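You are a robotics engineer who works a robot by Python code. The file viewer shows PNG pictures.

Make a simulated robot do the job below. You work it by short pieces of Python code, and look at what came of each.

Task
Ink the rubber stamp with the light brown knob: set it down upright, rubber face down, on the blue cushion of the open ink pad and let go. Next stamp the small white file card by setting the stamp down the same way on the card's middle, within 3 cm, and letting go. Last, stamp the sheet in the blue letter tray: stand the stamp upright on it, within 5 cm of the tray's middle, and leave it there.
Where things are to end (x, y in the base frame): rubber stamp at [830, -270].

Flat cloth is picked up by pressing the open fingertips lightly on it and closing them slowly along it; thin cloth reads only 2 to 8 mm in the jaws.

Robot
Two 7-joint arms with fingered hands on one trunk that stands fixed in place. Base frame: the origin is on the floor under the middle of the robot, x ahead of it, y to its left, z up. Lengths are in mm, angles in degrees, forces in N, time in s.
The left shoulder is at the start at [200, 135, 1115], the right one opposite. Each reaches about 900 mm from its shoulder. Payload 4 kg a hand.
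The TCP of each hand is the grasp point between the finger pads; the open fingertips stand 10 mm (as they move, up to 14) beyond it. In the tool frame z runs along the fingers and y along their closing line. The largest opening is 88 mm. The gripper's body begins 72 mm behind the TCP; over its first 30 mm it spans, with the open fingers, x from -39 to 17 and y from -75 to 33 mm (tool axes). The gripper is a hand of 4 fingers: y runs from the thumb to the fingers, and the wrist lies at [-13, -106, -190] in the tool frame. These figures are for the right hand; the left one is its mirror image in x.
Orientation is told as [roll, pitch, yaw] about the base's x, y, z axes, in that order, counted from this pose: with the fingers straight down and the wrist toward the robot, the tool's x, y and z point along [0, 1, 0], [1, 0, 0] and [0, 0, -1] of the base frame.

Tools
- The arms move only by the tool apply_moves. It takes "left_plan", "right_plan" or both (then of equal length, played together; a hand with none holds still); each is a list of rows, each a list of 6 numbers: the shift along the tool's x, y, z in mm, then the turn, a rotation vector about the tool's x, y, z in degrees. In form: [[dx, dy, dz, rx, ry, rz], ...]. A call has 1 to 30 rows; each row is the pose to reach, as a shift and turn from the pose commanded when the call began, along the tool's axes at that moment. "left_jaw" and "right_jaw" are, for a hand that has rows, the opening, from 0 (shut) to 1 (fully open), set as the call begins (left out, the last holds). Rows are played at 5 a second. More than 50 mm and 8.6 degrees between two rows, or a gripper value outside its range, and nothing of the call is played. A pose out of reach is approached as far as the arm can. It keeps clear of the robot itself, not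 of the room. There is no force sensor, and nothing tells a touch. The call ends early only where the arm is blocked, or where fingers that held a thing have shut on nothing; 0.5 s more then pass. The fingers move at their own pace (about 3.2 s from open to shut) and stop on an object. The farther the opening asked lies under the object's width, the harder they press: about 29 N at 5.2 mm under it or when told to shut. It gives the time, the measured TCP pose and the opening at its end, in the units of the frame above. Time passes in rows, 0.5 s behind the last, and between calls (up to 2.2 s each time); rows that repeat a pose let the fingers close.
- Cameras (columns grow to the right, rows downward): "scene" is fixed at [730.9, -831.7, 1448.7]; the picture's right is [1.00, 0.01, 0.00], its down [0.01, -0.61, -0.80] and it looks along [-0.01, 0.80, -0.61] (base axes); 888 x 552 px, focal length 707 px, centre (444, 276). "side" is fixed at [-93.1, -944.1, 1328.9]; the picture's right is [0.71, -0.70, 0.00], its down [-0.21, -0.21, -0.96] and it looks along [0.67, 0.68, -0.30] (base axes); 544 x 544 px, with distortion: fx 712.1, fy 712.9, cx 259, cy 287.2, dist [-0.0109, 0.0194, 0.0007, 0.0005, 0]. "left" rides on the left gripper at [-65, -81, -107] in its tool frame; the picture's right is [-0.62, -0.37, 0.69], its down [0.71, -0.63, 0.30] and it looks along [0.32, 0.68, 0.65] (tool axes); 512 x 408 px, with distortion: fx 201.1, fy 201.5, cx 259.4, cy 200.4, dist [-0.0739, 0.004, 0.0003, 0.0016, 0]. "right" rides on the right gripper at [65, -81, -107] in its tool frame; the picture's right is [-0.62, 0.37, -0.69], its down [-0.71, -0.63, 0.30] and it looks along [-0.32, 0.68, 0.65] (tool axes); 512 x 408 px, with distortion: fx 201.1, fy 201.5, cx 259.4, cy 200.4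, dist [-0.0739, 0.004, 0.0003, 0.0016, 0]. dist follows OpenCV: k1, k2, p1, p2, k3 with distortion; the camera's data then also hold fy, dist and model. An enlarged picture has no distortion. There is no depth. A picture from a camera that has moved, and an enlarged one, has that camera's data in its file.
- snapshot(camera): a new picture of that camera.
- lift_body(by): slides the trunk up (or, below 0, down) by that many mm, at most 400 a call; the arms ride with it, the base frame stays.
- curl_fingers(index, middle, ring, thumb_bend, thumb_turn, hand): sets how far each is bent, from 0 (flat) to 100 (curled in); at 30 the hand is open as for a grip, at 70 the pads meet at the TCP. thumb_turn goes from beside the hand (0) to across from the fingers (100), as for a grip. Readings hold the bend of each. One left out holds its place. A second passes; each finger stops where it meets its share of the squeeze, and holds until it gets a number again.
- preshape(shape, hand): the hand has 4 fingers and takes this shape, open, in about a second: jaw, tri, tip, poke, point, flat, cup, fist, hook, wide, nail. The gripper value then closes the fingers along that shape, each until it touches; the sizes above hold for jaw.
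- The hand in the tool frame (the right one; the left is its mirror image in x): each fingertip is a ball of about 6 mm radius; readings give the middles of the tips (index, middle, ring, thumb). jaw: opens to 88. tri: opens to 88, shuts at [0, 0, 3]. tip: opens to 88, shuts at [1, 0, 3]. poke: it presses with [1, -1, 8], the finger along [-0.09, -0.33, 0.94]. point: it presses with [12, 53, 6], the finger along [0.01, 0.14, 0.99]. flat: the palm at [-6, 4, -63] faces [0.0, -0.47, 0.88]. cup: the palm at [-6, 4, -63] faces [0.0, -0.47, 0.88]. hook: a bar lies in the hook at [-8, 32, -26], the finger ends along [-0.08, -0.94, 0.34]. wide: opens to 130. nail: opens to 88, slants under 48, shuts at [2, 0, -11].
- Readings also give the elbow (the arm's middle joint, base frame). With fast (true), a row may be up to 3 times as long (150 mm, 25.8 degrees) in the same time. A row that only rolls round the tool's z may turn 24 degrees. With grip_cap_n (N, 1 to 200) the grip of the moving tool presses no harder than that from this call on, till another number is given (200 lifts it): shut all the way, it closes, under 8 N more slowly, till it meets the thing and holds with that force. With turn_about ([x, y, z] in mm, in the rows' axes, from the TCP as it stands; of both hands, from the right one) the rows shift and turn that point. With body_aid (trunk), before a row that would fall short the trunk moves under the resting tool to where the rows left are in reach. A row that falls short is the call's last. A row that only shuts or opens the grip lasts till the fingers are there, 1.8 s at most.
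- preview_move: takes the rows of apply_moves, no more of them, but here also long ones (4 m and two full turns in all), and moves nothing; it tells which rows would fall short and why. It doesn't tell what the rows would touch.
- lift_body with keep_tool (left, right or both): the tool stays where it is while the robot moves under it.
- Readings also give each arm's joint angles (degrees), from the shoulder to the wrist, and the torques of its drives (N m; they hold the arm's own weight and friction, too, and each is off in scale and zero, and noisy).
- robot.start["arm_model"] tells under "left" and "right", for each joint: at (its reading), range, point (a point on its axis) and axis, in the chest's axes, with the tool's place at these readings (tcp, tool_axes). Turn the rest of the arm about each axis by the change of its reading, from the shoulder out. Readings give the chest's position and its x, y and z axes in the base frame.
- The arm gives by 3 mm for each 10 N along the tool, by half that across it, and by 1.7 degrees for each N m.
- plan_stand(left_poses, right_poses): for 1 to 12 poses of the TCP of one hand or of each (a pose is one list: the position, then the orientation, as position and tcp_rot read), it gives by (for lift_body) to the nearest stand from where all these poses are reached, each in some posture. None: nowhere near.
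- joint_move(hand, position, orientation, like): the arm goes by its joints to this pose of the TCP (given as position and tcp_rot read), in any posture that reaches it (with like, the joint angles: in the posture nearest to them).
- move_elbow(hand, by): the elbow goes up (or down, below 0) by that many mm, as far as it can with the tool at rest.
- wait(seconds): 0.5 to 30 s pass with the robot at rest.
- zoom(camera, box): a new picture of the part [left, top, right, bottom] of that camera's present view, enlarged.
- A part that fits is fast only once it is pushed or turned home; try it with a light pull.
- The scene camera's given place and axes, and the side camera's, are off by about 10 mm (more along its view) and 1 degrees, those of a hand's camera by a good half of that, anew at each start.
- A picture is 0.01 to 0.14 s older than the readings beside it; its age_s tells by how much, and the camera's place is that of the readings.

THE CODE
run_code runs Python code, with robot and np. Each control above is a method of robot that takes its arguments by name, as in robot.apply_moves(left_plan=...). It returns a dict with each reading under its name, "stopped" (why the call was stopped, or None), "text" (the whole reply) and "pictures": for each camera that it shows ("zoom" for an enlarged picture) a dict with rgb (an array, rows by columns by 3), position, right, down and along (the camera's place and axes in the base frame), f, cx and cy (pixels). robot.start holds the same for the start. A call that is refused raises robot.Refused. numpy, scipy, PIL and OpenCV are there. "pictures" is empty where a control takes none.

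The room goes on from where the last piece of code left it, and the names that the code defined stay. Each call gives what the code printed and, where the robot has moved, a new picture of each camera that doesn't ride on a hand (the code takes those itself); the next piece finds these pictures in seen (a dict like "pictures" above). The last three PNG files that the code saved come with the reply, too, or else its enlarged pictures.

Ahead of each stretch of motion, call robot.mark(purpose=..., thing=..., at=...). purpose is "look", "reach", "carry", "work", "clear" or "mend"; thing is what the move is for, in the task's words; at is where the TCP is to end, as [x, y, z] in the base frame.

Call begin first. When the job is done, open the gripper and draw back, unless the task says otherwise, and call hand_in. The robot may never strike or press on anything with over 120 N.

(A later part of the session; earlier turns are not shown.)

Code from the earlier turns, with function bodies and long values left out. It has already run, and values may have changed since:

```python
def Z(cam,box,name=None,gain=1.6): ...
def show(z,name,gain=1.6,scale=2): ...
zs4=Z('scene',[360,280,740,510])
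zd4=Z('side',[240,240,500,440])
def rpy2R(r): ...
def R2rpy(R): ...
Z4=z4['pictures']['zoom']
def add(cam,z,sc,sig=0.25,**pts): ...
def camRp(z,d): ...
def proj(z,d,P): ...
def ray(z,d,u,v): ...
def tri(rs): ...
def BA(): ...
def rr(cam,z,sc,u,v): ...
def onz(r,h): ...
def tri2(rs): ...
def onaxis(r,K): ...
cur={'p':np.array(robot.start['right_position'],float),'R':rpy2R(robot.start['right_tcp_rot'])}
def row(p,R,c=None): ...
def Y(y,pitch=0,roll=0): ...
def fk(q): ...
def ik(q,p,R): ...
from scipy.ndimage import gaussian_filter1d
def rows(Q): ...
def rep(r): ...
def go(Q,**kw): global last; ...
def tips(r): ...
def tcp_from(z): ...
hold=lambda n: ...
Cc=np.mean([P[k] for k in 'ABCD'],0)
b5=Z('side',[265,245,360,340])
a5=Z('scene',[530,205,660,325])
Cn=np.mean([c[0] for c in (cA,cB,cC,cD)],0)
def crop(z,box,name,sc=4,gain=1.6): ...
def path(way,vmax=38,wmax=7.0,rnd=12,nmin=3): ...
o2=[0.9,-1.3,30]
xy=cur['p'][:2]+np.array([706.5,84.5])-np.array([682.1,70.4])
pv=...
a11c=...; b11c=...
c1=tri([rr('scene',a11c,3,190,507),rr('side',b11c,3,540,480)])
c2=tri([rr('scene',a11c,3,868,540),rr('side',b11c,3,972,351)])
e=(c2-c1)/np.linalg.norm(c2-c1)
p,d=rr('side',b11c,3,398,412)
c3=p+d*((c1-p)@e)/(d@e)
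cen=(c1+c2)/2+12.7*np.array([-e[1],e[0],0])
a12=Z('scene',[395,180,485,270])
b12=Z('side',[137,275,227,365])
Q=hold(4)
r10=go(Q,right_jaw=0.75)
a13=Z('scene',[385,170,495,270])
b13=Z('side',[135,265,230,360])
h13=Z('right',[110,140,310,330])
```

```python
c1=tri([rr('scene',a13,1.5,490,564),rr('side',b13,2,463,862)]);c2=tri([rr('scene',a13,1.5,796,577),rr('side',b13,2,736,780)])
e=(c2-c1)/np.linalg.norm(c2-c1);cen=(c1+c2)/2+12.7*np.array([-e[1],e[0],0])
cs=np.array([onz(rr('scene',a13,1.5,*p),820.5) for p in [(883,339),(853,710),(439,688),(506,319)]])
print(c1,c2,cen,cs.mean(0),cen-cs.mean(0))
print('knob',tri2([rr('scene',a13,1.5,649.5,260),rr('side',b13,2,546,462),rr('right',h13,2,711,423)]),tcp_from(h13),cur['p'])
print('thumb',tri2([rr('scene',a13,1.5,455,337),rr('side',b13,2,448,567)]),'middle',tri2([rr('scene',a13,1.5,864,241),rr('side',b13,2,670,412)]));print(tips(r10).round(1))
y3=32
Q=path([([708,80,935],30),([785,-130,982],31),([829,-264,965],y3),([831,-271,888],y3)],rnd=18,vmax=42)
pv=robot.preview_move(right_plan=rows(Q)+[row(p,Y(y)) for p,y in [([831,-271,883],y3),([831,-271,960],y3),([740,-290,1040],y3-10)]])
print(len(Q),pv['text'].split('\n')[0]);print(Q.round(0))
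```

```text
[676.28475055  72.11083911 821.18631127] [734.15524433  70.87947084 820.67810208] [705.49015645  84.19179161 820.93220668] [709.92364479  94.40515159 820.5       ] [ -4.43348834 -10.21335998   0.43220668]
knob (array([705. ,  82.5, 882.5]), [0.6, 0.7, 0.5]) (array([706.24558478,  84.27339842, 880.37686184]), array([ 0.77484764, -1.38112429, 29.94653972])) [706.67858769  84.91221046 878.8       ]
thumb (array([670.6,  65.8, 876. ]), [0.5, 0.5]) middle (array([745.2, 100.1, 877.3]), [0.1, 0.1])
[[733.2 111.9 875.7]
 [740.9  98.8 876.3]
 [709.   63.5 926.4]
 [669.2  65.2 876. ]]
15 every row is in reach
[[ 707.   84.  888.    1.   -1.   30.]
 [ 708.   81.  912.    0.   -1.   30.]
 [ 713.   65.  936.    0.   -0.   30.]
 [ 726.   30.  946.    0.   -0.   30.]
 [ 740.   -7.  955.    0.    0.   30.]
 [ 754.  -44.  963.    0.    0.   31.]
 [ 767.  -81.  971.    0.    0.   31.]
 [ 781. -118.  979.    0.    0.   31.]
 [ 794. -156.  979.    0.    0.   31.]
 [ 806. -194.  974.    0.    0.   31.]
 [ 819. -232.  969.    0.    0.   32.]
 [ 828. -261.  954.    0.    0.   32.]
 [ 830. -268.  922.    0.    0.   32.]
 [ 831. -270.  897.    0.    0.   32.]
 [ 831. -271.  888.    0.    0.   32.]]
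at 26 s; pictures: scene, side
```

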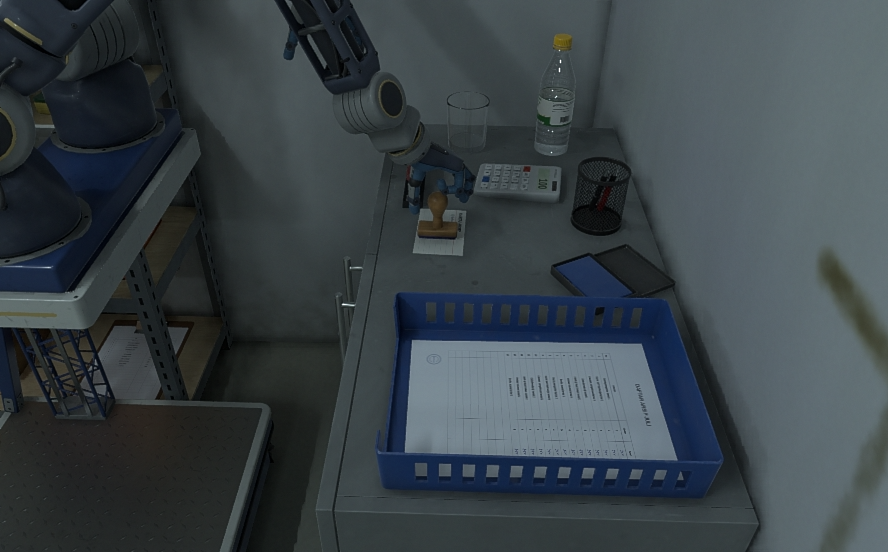

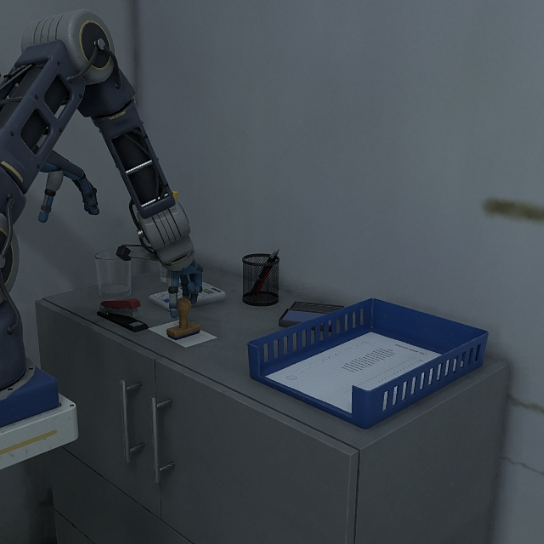

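```python
robot.wait(seconds=0.8)
robot.mark(purpose='reach',thing='rubber stamp on the file card',at=[706,85,880])
r11=go(hold(1),right_jaw=0.0,grip_cap_n=12)
o3=[0.9,-1.3,32]
if 19<r11['right_finger_gap']<30 and not r11['stopped']:
    robot.mark(purpose='carry',thing='rubber stamp onto the sheet in the blue letter tray',at=[830,-270,885])
    Q=path([([708,80,935],o2),([785,-130,982],o3),([829,-264,965],o3),([831.5,-270,889],o3)],rnd=18,vmax=42)
    r12=go(Q)
    a14=Z('scene',[480,325,585,430]);show(a14,'a14',scale=1.5,gain=1.3)
    b14=Z('side',[315,300,410,395]);show(b14,'b14',gain=1.4)
    h14=Z('right',[110,140,310,330]);show(h14,'h14',gain=1.2)
```

```text
t 29.5 stopped None
  position [704.4, 85.3, 878.6]
  tcp_rot [0.8, -1.4, 30.0]
  finger_gap 23.5
  bend [63.0, 61.0, 98.0, 56.0, 100.0]
  fingertips [[8.4, 13.5, 2.8], [-7.1, 15.6, 3.2], [-21.4, -5.2, -51.1], [0.4, -21.2, 2.0]]
  joint angles [-30.2, 45.5, -13.0, 111.5, 138.2, 20.3, -140.7]
  joint torques [0.36, -18.16, -1.61, -4.9, 0.05, 0.56, 0.0]
  elbow [446.5, 0.9, 1341.6]
  chest [203.0, -0.2, 1114.9]
t 33.0 stopped None
  position [829.9, -271.0, 890.2]
  tcp_rot [0.7, -1.5, 31.8]
  finger_gap 22.8
  bend [64.0, 61.0, 100.0, 59.0, 100.0]
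  fingertips [[7.7, 12.9, 2.5], [-7.9, 15.8, 2.8], [-21.2, -3.9, -55.2], [-1.3, -21.8, 2.3]]
  joint angles [18.8, 58.1, -3.6, 76.0, 62.3, 37.7, -100.2]
  joint torques [1.14, -22.9, 0.07, -6.78, 0.23, 0.0, -0.04]
  elbow [507.0, -240.8, 1273.4]
  chest [203.2, -0.7, 1114.3]
at 33 s; pictures: scene, side, a14.png, b14.png, h14.png
```

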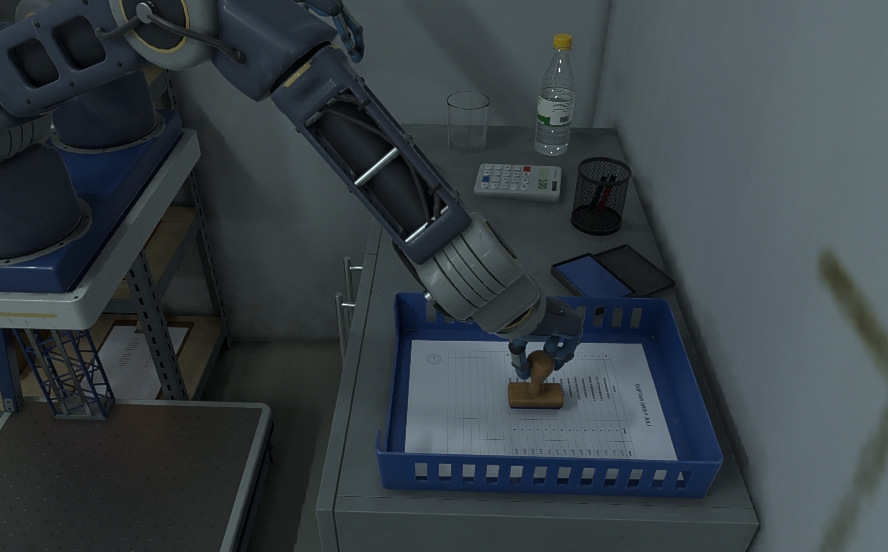

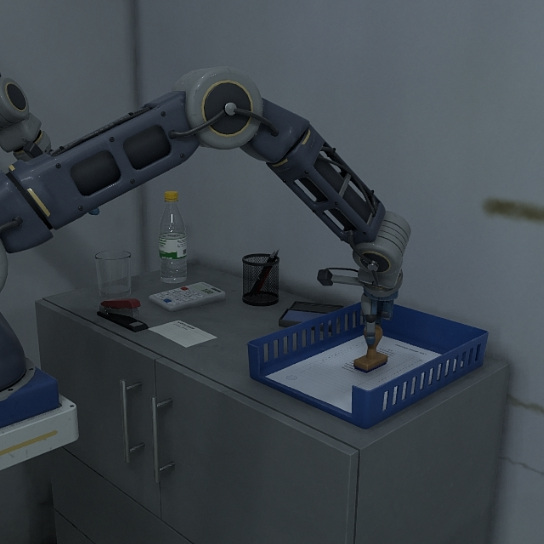

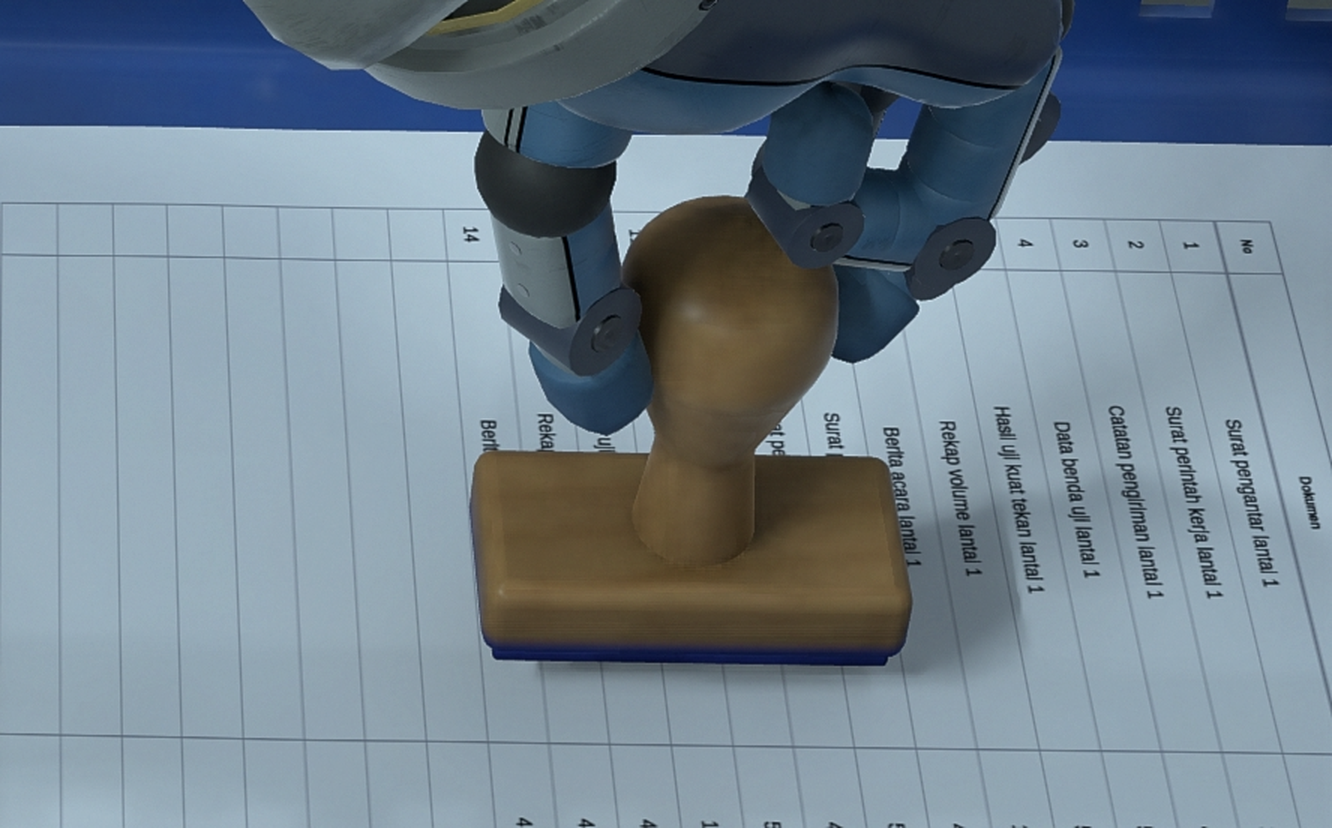

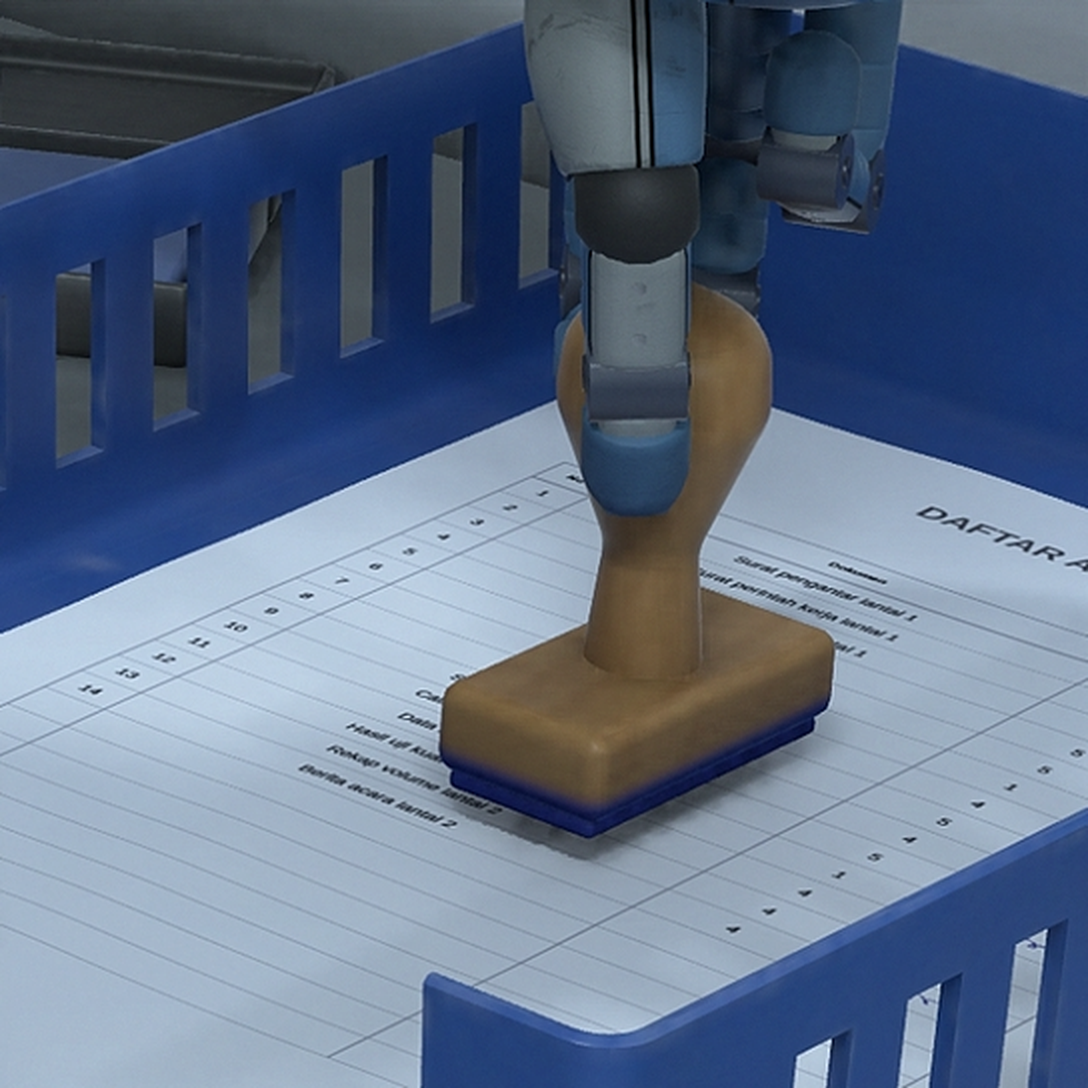

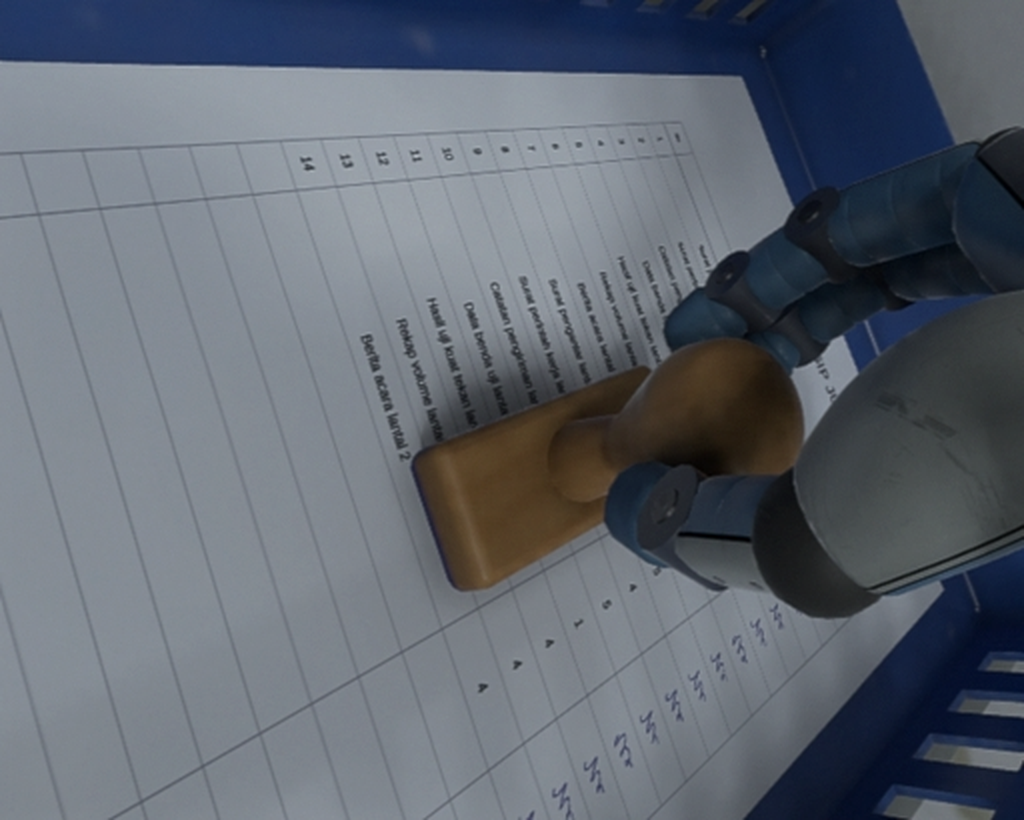

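```python
c1=tri([rr('scene',a14,1.5,493,659),rr('side',b14,2,591,838)]);c2=tri([rr('scene',a14,1.5,887,665),rr('side',b14,2,814,731)])
e=(c2-c1)/np.linalg.norm(c2-c1);cen=(c1+c2)/2+12.7*np.array([-e[1],e[0],0])
p,d=rr('side',b14,2,450,785);c3=p+d*((c1-p)@e)/(d@e)
print(c1,c2,c3,cen)
for a,b in [((470,234),(90,690)),((524,823),(732,929)),((1024,243),(443,537)),((1271,583),(912,618)),((708,824),(843,874))]:
    print(tri2([rr('scene',a14,1.5,*a),rr('side',b14,2,*b)]))
l1=Z('left',[305,115,405,200]);show(l1,'l1',gain=1.4)
b15=Z('side',[135,285,230,380]);show(b15,'b15',gain=1.5)
b16=Z('side',[315,300,410,395]);show(b16,'b16',gain=1.4)
```

```text
[ 800.35298766 -286.71628949  832.56581998] [ 858.10812119 -284.64364741  831.32114365] [ 799.45351222 -261.4440059   832.91215412] [ 828.77519192 -272.99108094  831.94348181]
(array([ 802.3, -189. ,  824.6]), [0.1, 0.1])
(array([ 804.1, -310.1,  824.5]), [0.1, 0.1])
(array([ 891.4, -187.5,  824.4]), [0.0, 0.0])
(array([ 919.3, -259.7,  824.2]), [0.0, 0.0])
(array([ 830.4, -310.3,  825.2]), [0.2, 0.2])
at 33 s; pictures: l1.png, b15.png, b16.png
```

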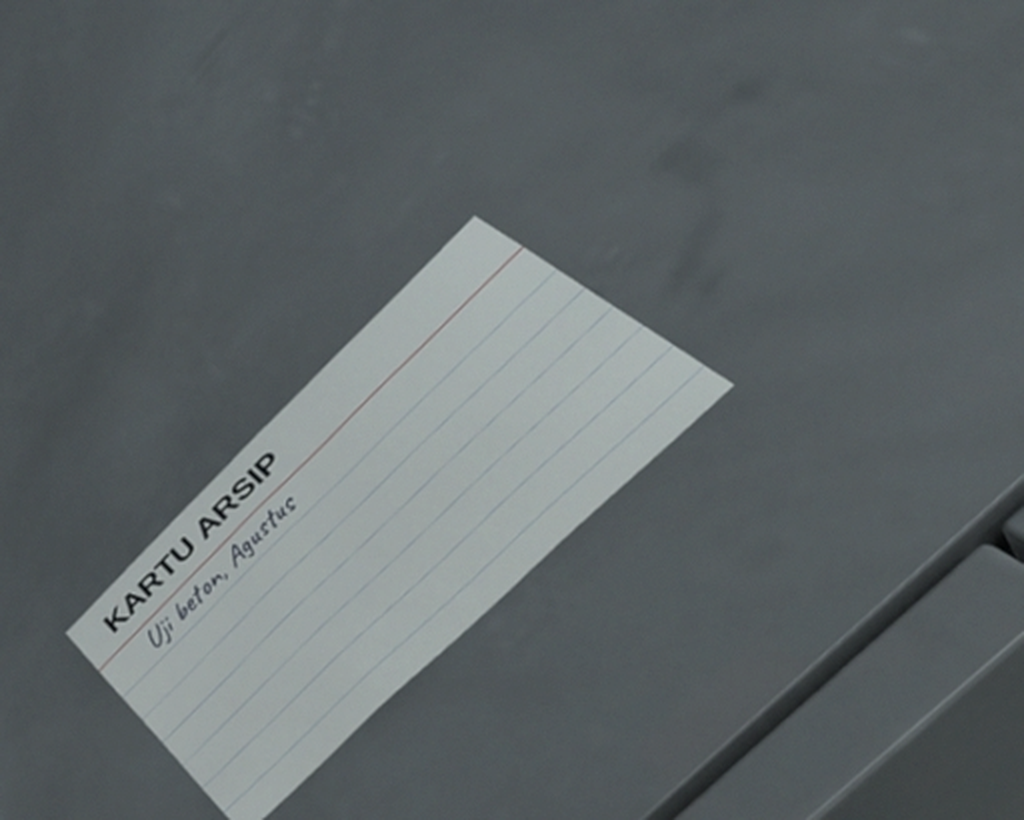

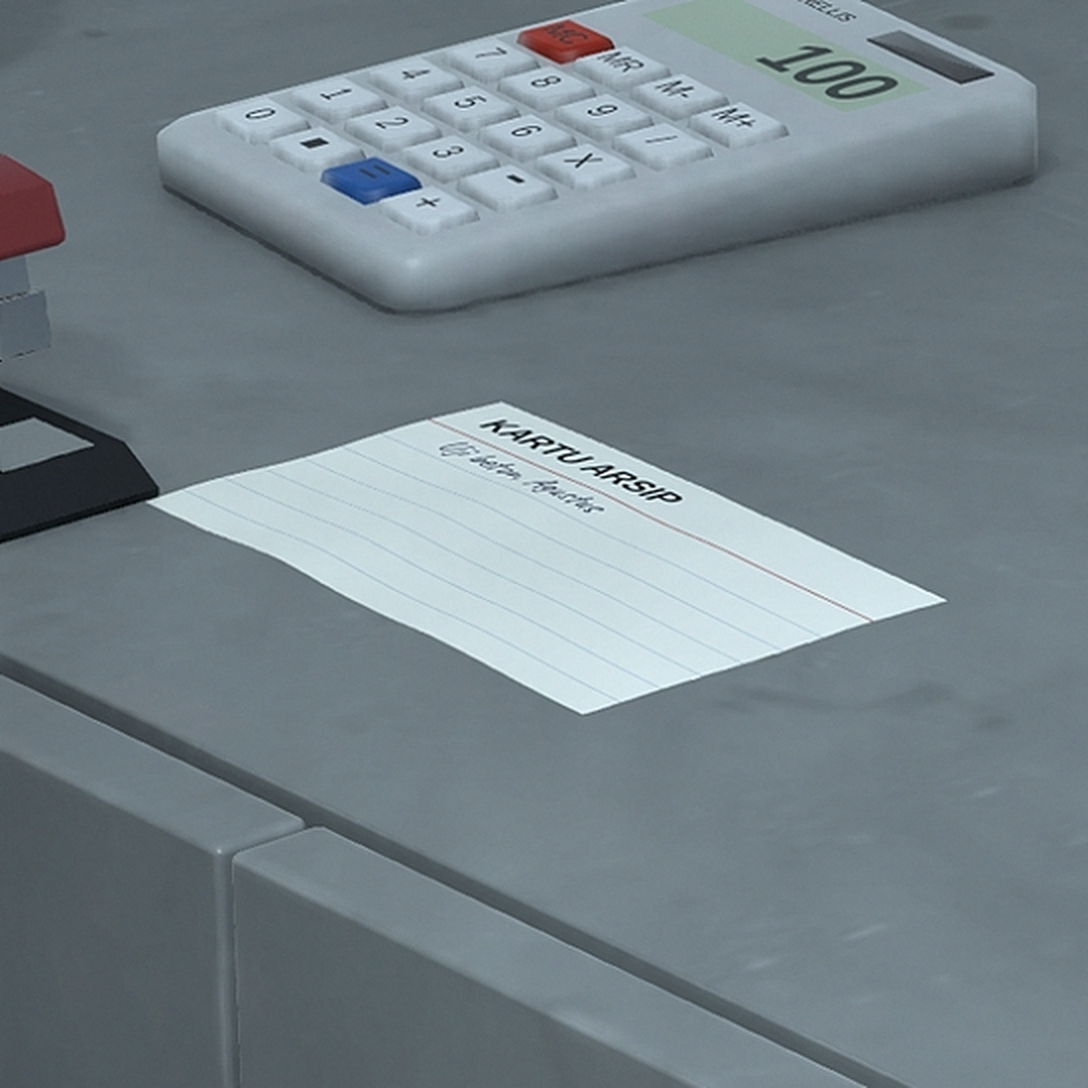

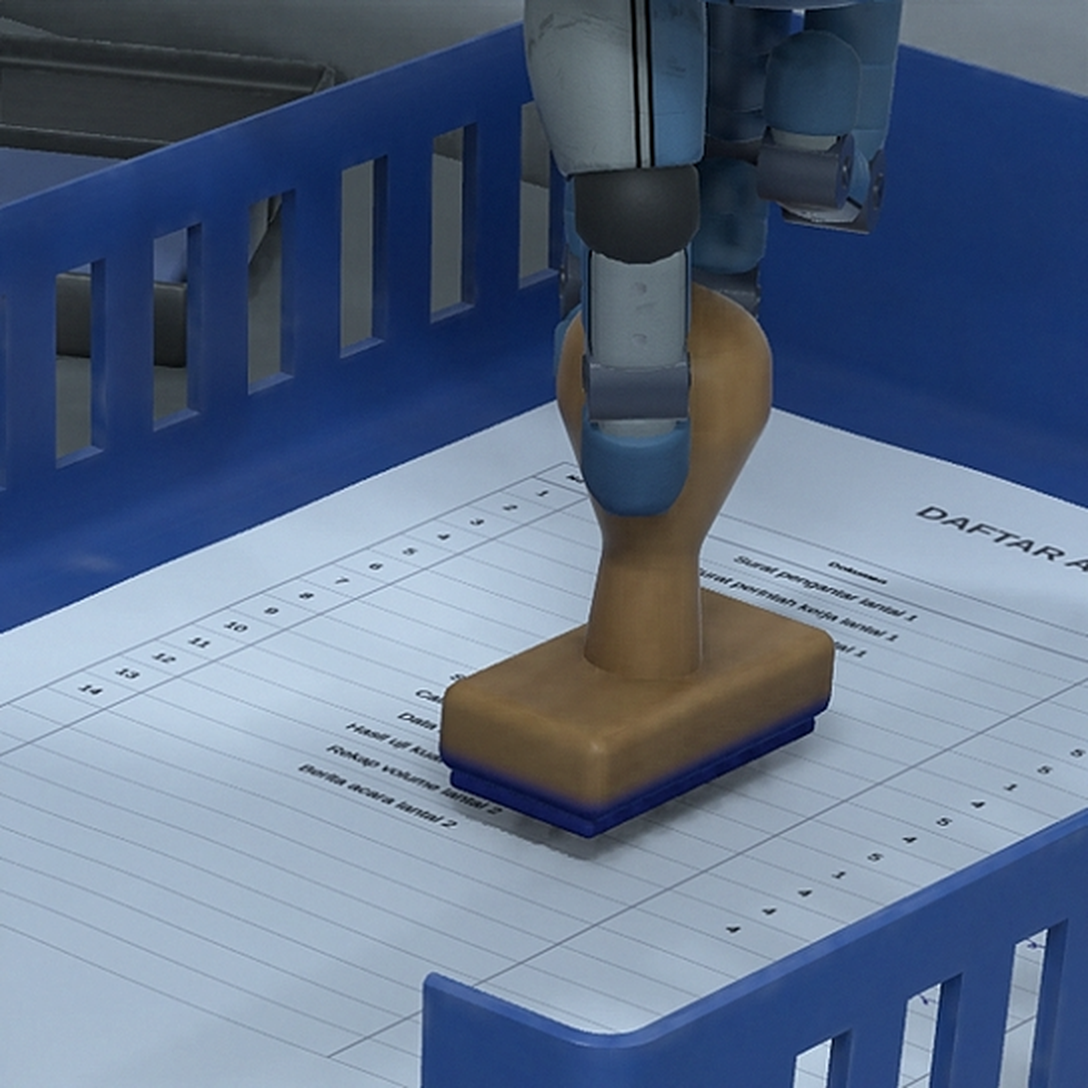

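```python
j=tri([rr('scene',a13,1.5,712,182),rr('side',b13,2,686,303)]);print('ring joint vs knob on card',j-[705,83.5,882])
j=tri([rr('scene',a5,1.5,677,213),rr('side',b5,2,573,380)]);print('ring joint vs knob on pad',j-[930.8,-41.5,895.2])
robot.mark(purpose='carry',thing='rubber stamp onto the sheet in the blue letter tray',at=[830,-270,884])
o4=[0.6,-2.1,32]
r13=go(path([(cur['p']+[0.3,2.5,-5.9],o4)],vmax=4,nmin=3))
a17=Z('scene',[480,325,585,430]);show(a17,'a17',scale=1.5,gain=1.3)
b17=Z('side',[315,300,410,395]);show(b17,'b17',gain=1.4)
```

```text
ring joint vs knob on card [ 12.11244577 -23.13985165  30.69505705]
ring joint vs knob on pad [-11.81796206 -22.31349814  29.37511825]
t 34.0 stopped None
  position [829.9, -266.8, 885.6]
  tcp_rot [0.4, -2.0, 31.7]
  finger_gap 21.2
  bend [63.0, 61.0, 100.0, 58.0, 100.0]
  fingertips [[6.9, 13.9, 4.0], [-7.9, 15.8, 2.8], [-21.2, -3.9, -55.2], [-0.2, -19.9, 1.1]]
  joint angles [19.4, 58.3, -2.2, 77.0, 63.6, 36.2, -102.5]
  joint torques [0.74, -22.76, 0.22, -6.95, 0.25, 0.06, -0.04]
  elbow [508.6, -244.6, 1273.4]
  chest [203.1, -0.7, 1114.3]
at 34 s; pictures: scene, side, a17.png, b17.png
```

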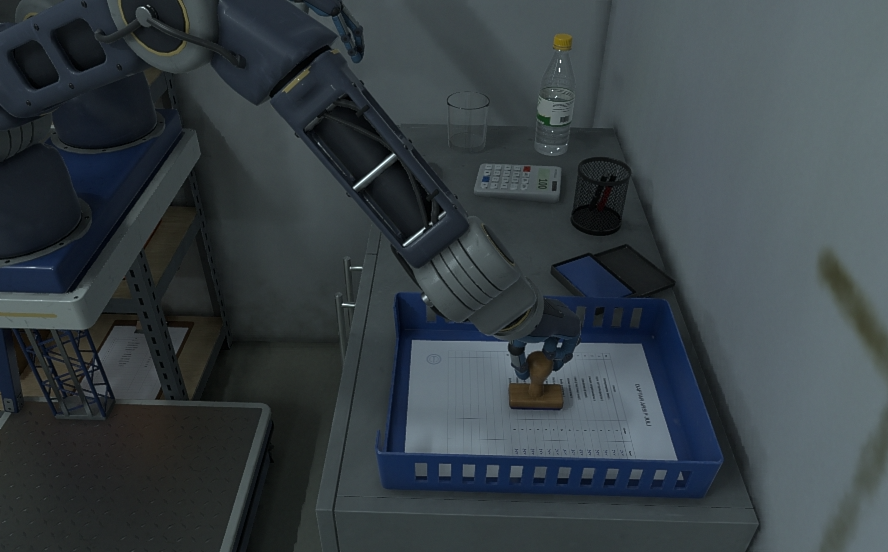

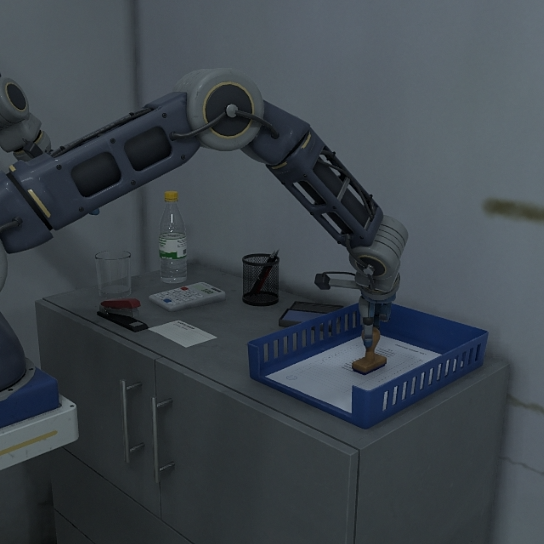

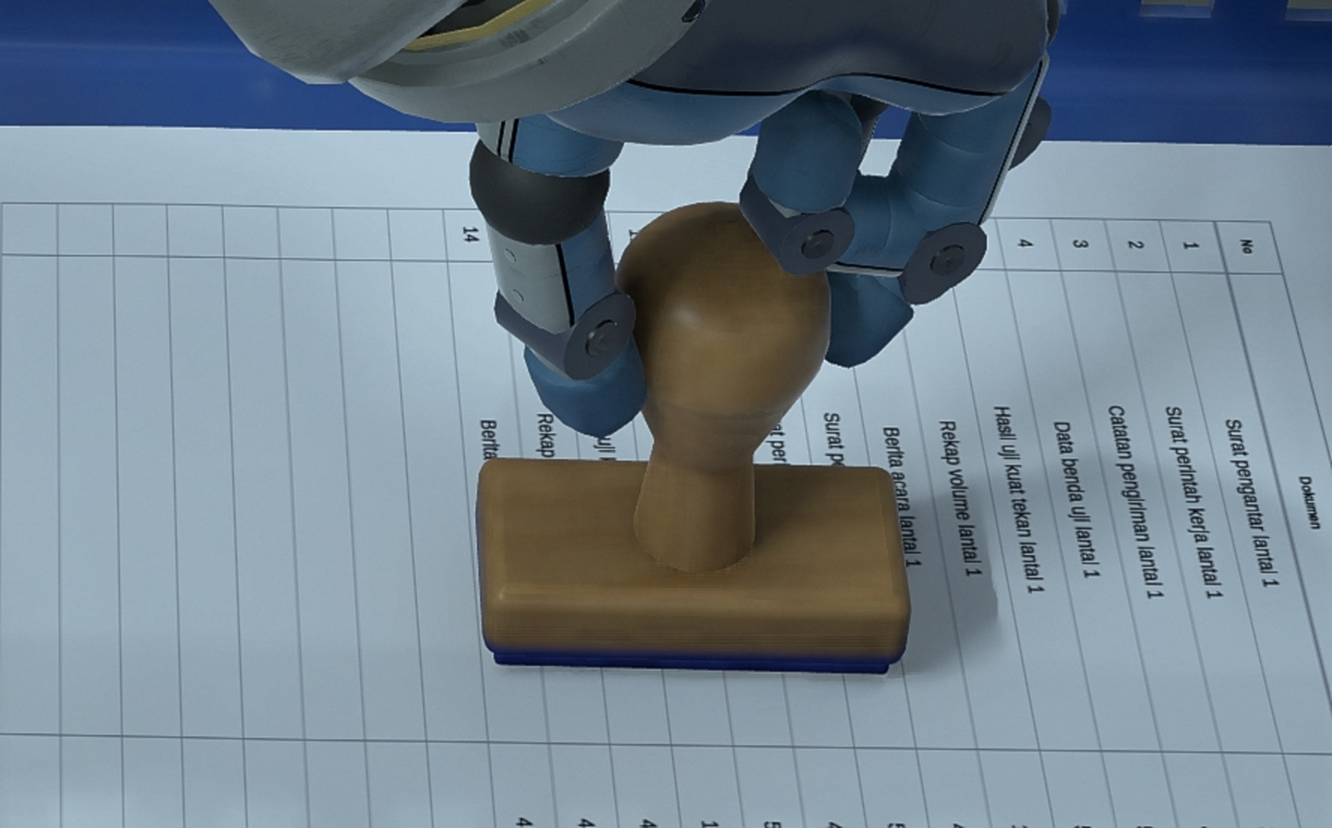

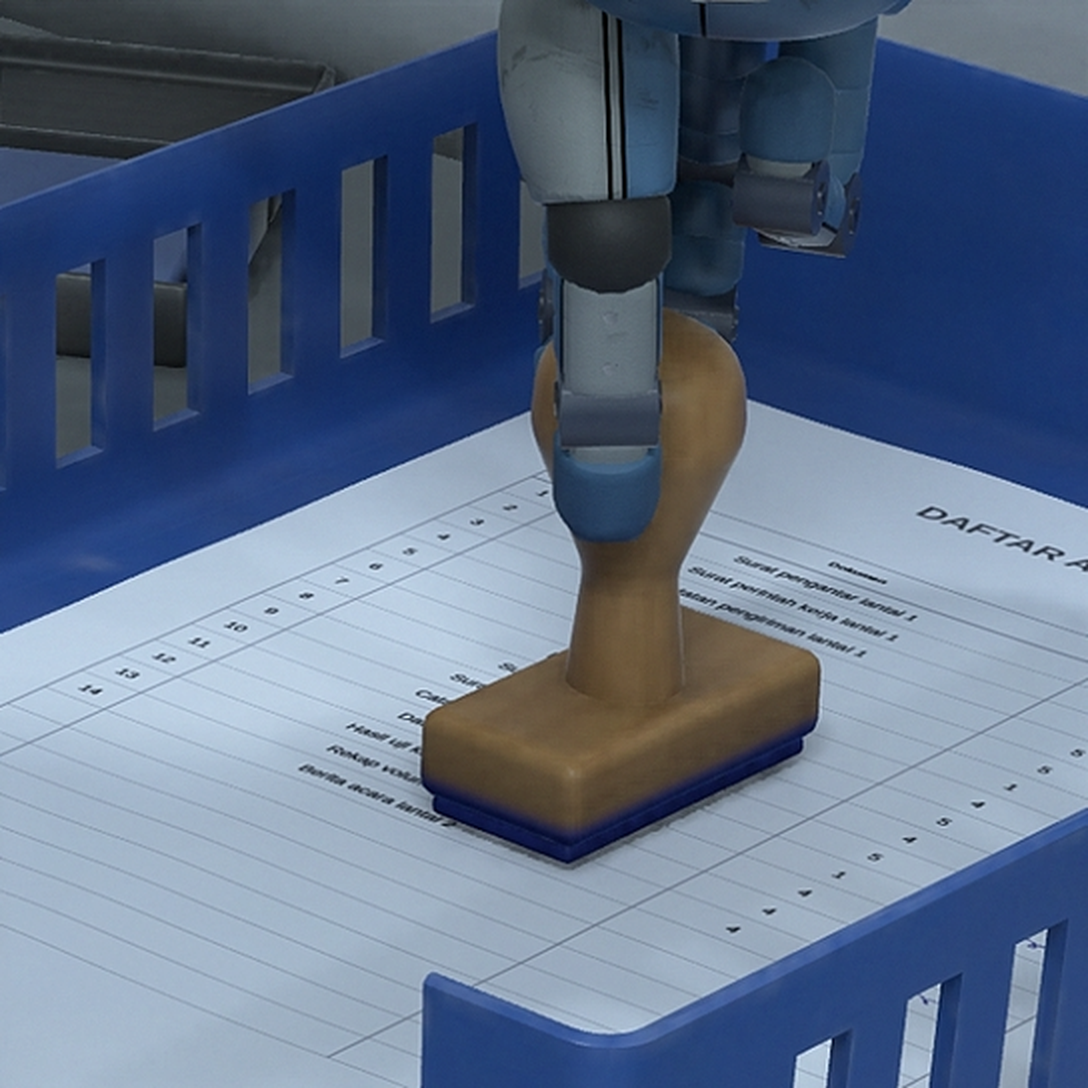

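```python
c1=tri([rr('scene',a17,1.5,494,665),rr('side',b17,2,569,864)]);c2=tri([rr('scene',a17,1.5,888,674),rr('side',b17,2,803,751)])
gap=(c1[2]+c2[2])/2-824.6-0.45;print(c1,c2,gap)
if gap<2.2:
    robot.mark(purpose='clear',thing='rubber stamp on the sheet in the blue letter tray',at=[730,-290,1030])
    Q=hold(3);Q[:,2]-=float(np.clip(gap-0.4,0,1.5))
    r=go(Q,right_jaw=1.0)
    if r['right_finger_gap']>50:
        Q=path([(cur['p']+[-3,0,75],o4),([730,-290,1030],26)],rnd=16)
        r=go(Q)
    a18=Z('scene',[480,325,585,430]);show(a18,'a18',scale=1.5,gain=1.3)
    b18=Z('side',[315,300,410,395]);show(b18,'b18',gain=1.4)
    b19=Z('side',[90,270,240,380]);show(b19,'b19',gain=1.4)
```

```text
[ 801.12330508 -282.5171358   826.71654838] [ 858.98380136 -282.3521126   826.96539606] 1.7909722220616004
t 35.1 stopped None
  position [831.2, -267.0, 884.2]
  tcp_rot [0.4, -2.0, 31.8]
  finger_gap 81.0
  bend [30.0, 31.0, 98.0, 36.0, 98.0]
  fingertips [[7.7, 48.1, 3.0], [-7.2, 49.2, 4.4], [-20.7, -5.8, -50.2], [0.5, -48.5, 1.2]]
  joint angles [19.4, 58.6, -2.2, 76.6, 63.5, 36.2, -102.4]
  joint torques [0.48, -22.26, -0.01, -6.55, 0.21, 0.1, -0.04]
  elbow [507.7, -246.7, 1272.7]
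  chest [203.1, -0.7, 1114.3]
t 37.3 stopped None
  position [727.4, -287.7, 1031.5]
  tcp_rot [0.2, -0.2, 26.2]
  finger_gap 87.1
  bend [31.0, 30.0, 95.0, 33.0, 97.0]
  fingertips [[7.3, 47.9, 3.1], [-7.4, 49.5, 2.9], [-21.0, -6.7, -47.3], [-0.2, -50.3, 1.0]]
  joint angles [19.6, 31.7, -8.8, 99.4, 58.6, 40.0, -96.0]
  joint torques [0.11, -16.28, -0.94, -7.29, 0.13, 0.17, 0.05]
  elbow [408.9, -211.9, 1405.2]
  chest [202.9, -0.6, 1114.2]
at 37 s; pictures: scene, side, a18.png, b18.png, b19.png
```

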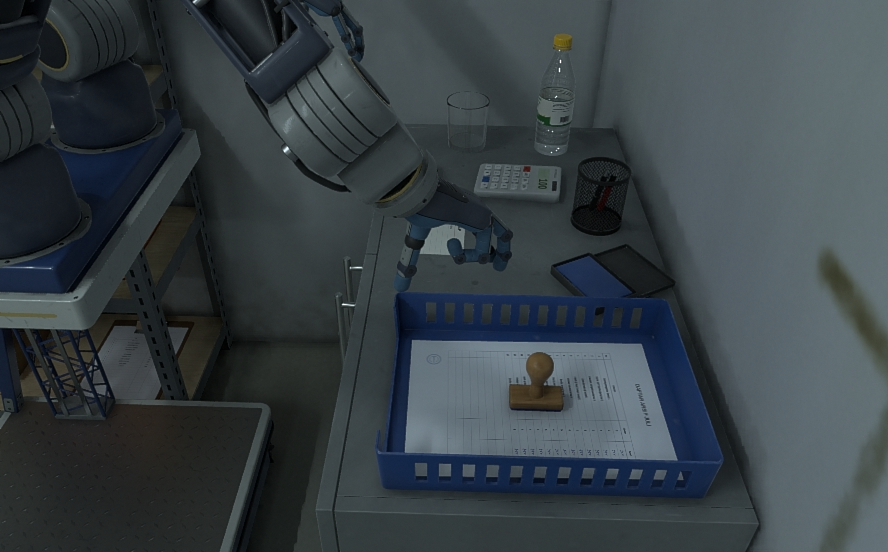

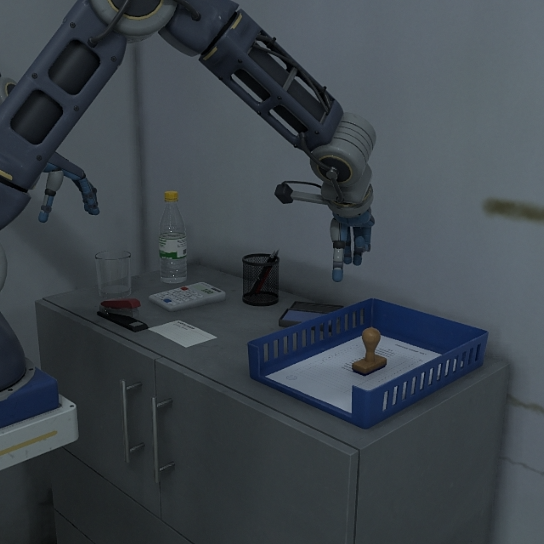

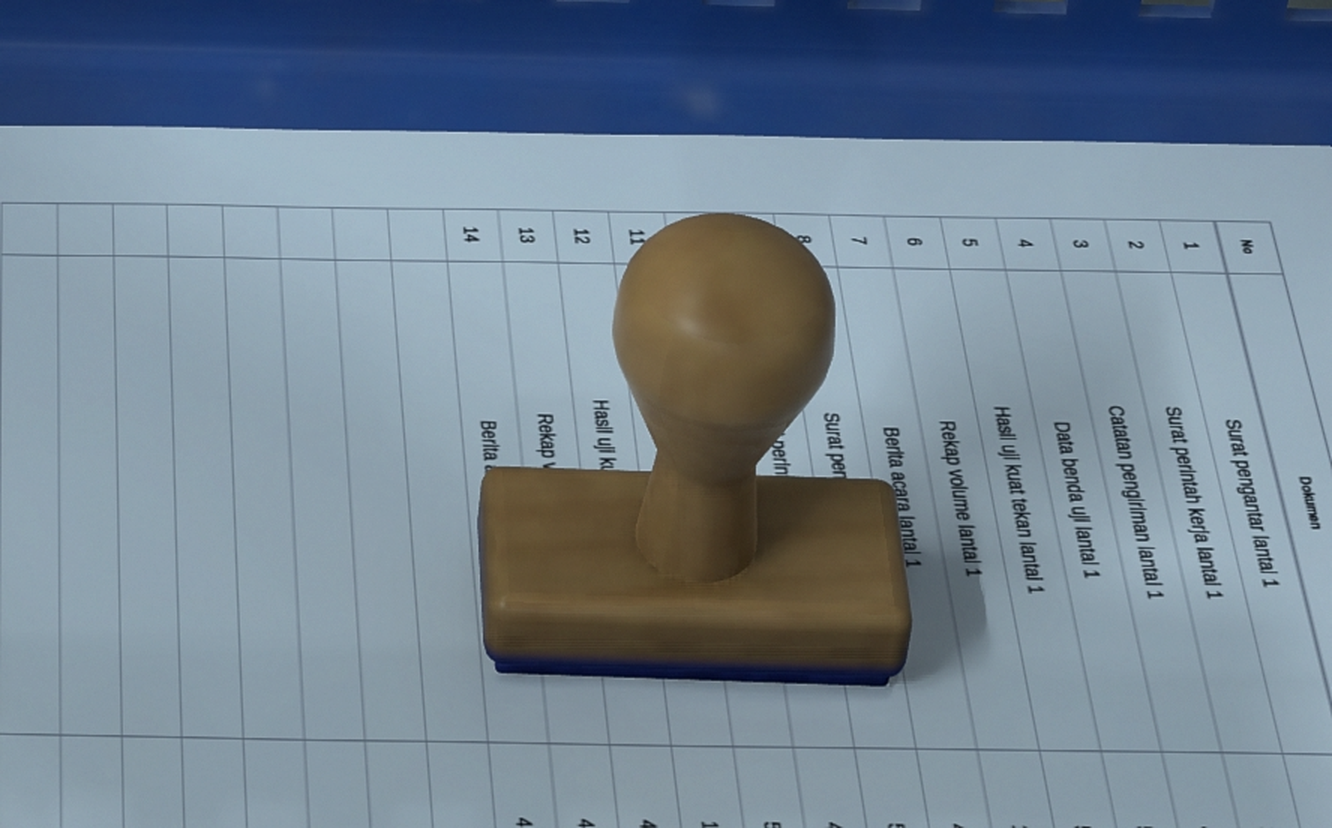

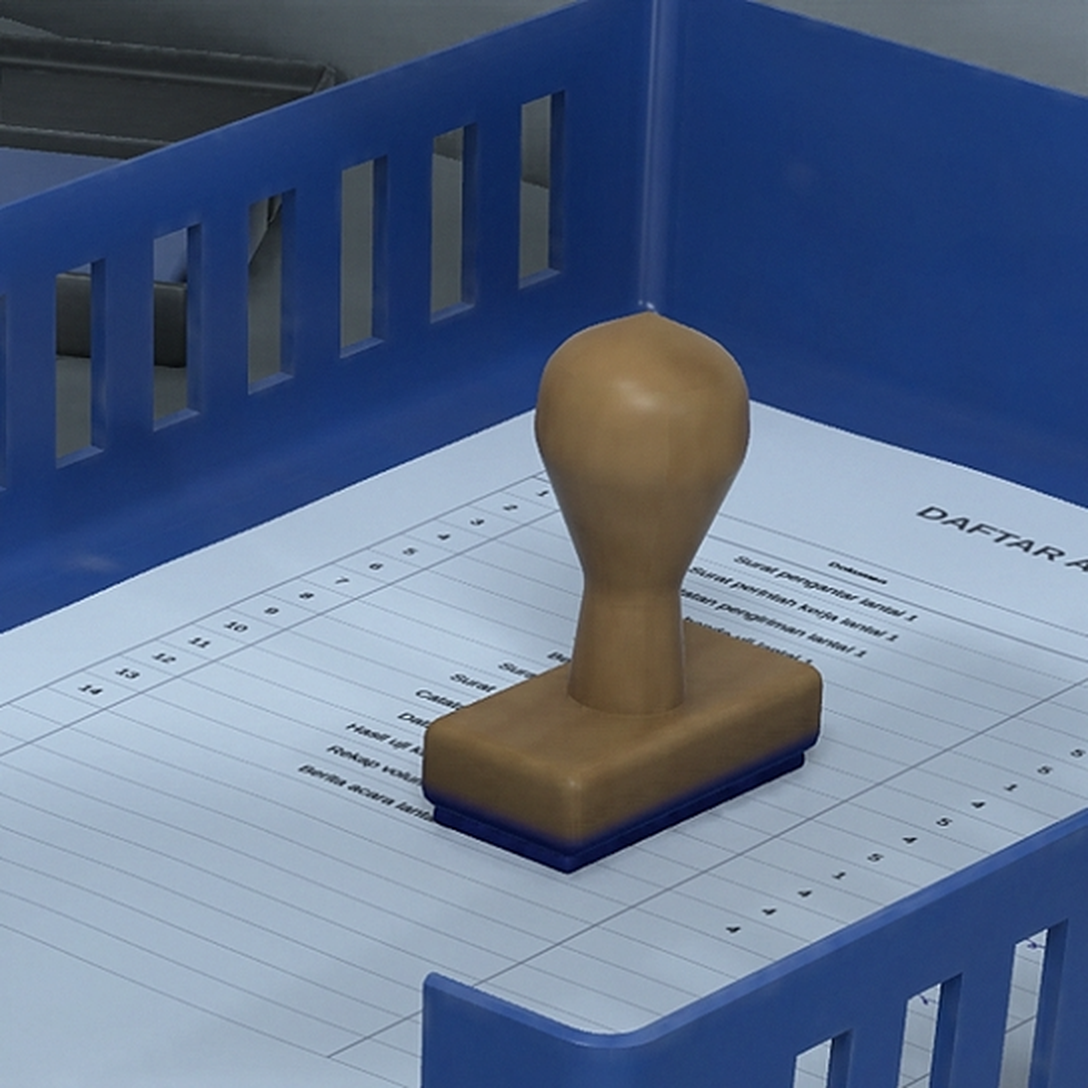

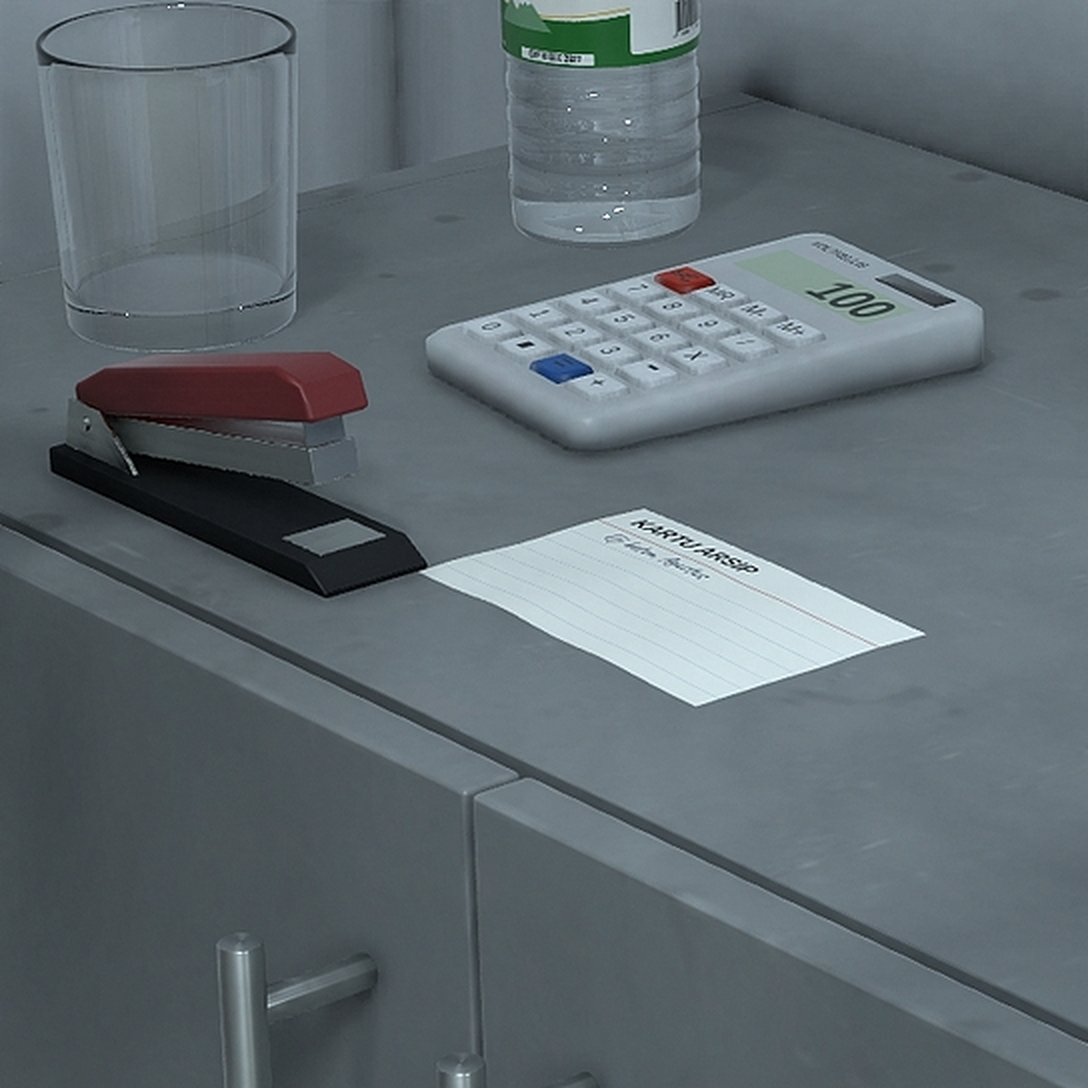

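```python
print('knob',tri2([rr('scene',a18,1.5,724,322),rr('side',b18,2,642,420)]))
tc=np.mean([tri([rr('scene',zs4,1.5,*a),rr('side',zd4,2,*b)]) for a,b in [((130,58),(35,553)),((1072,82),(556,370)),((1270,645),(1037,509)),((60,615),(535,758))]],0);print('tray middle',tc)
new=np.array([onz(rr('side',b19,2,*p),820.5) for p in [(645,509),(925,634),(696,706),(419,571)]])
old=np.array([onz(rr('side',Z4,1,*p),820.5) for p in [(294.5,278),(454,339),(343,379.5),(185.5,314.5)]])
print('card shift',(new-old).mean(0),np.linalg.norm((new-old).mean(0)))
```

```text
knob (array([ 830.4, -269.6,  885.2]), [0.3, 0.3])
tray middle [ 829.76581173 -270.31279989  884.5479236 ]
card shift [29.24097891 23.17193036  0.        ] 37.30915710684228
at 37 s; pictures: none, as the robot has not moved
```

Request:
hand_in()

```text
Handed in.
```

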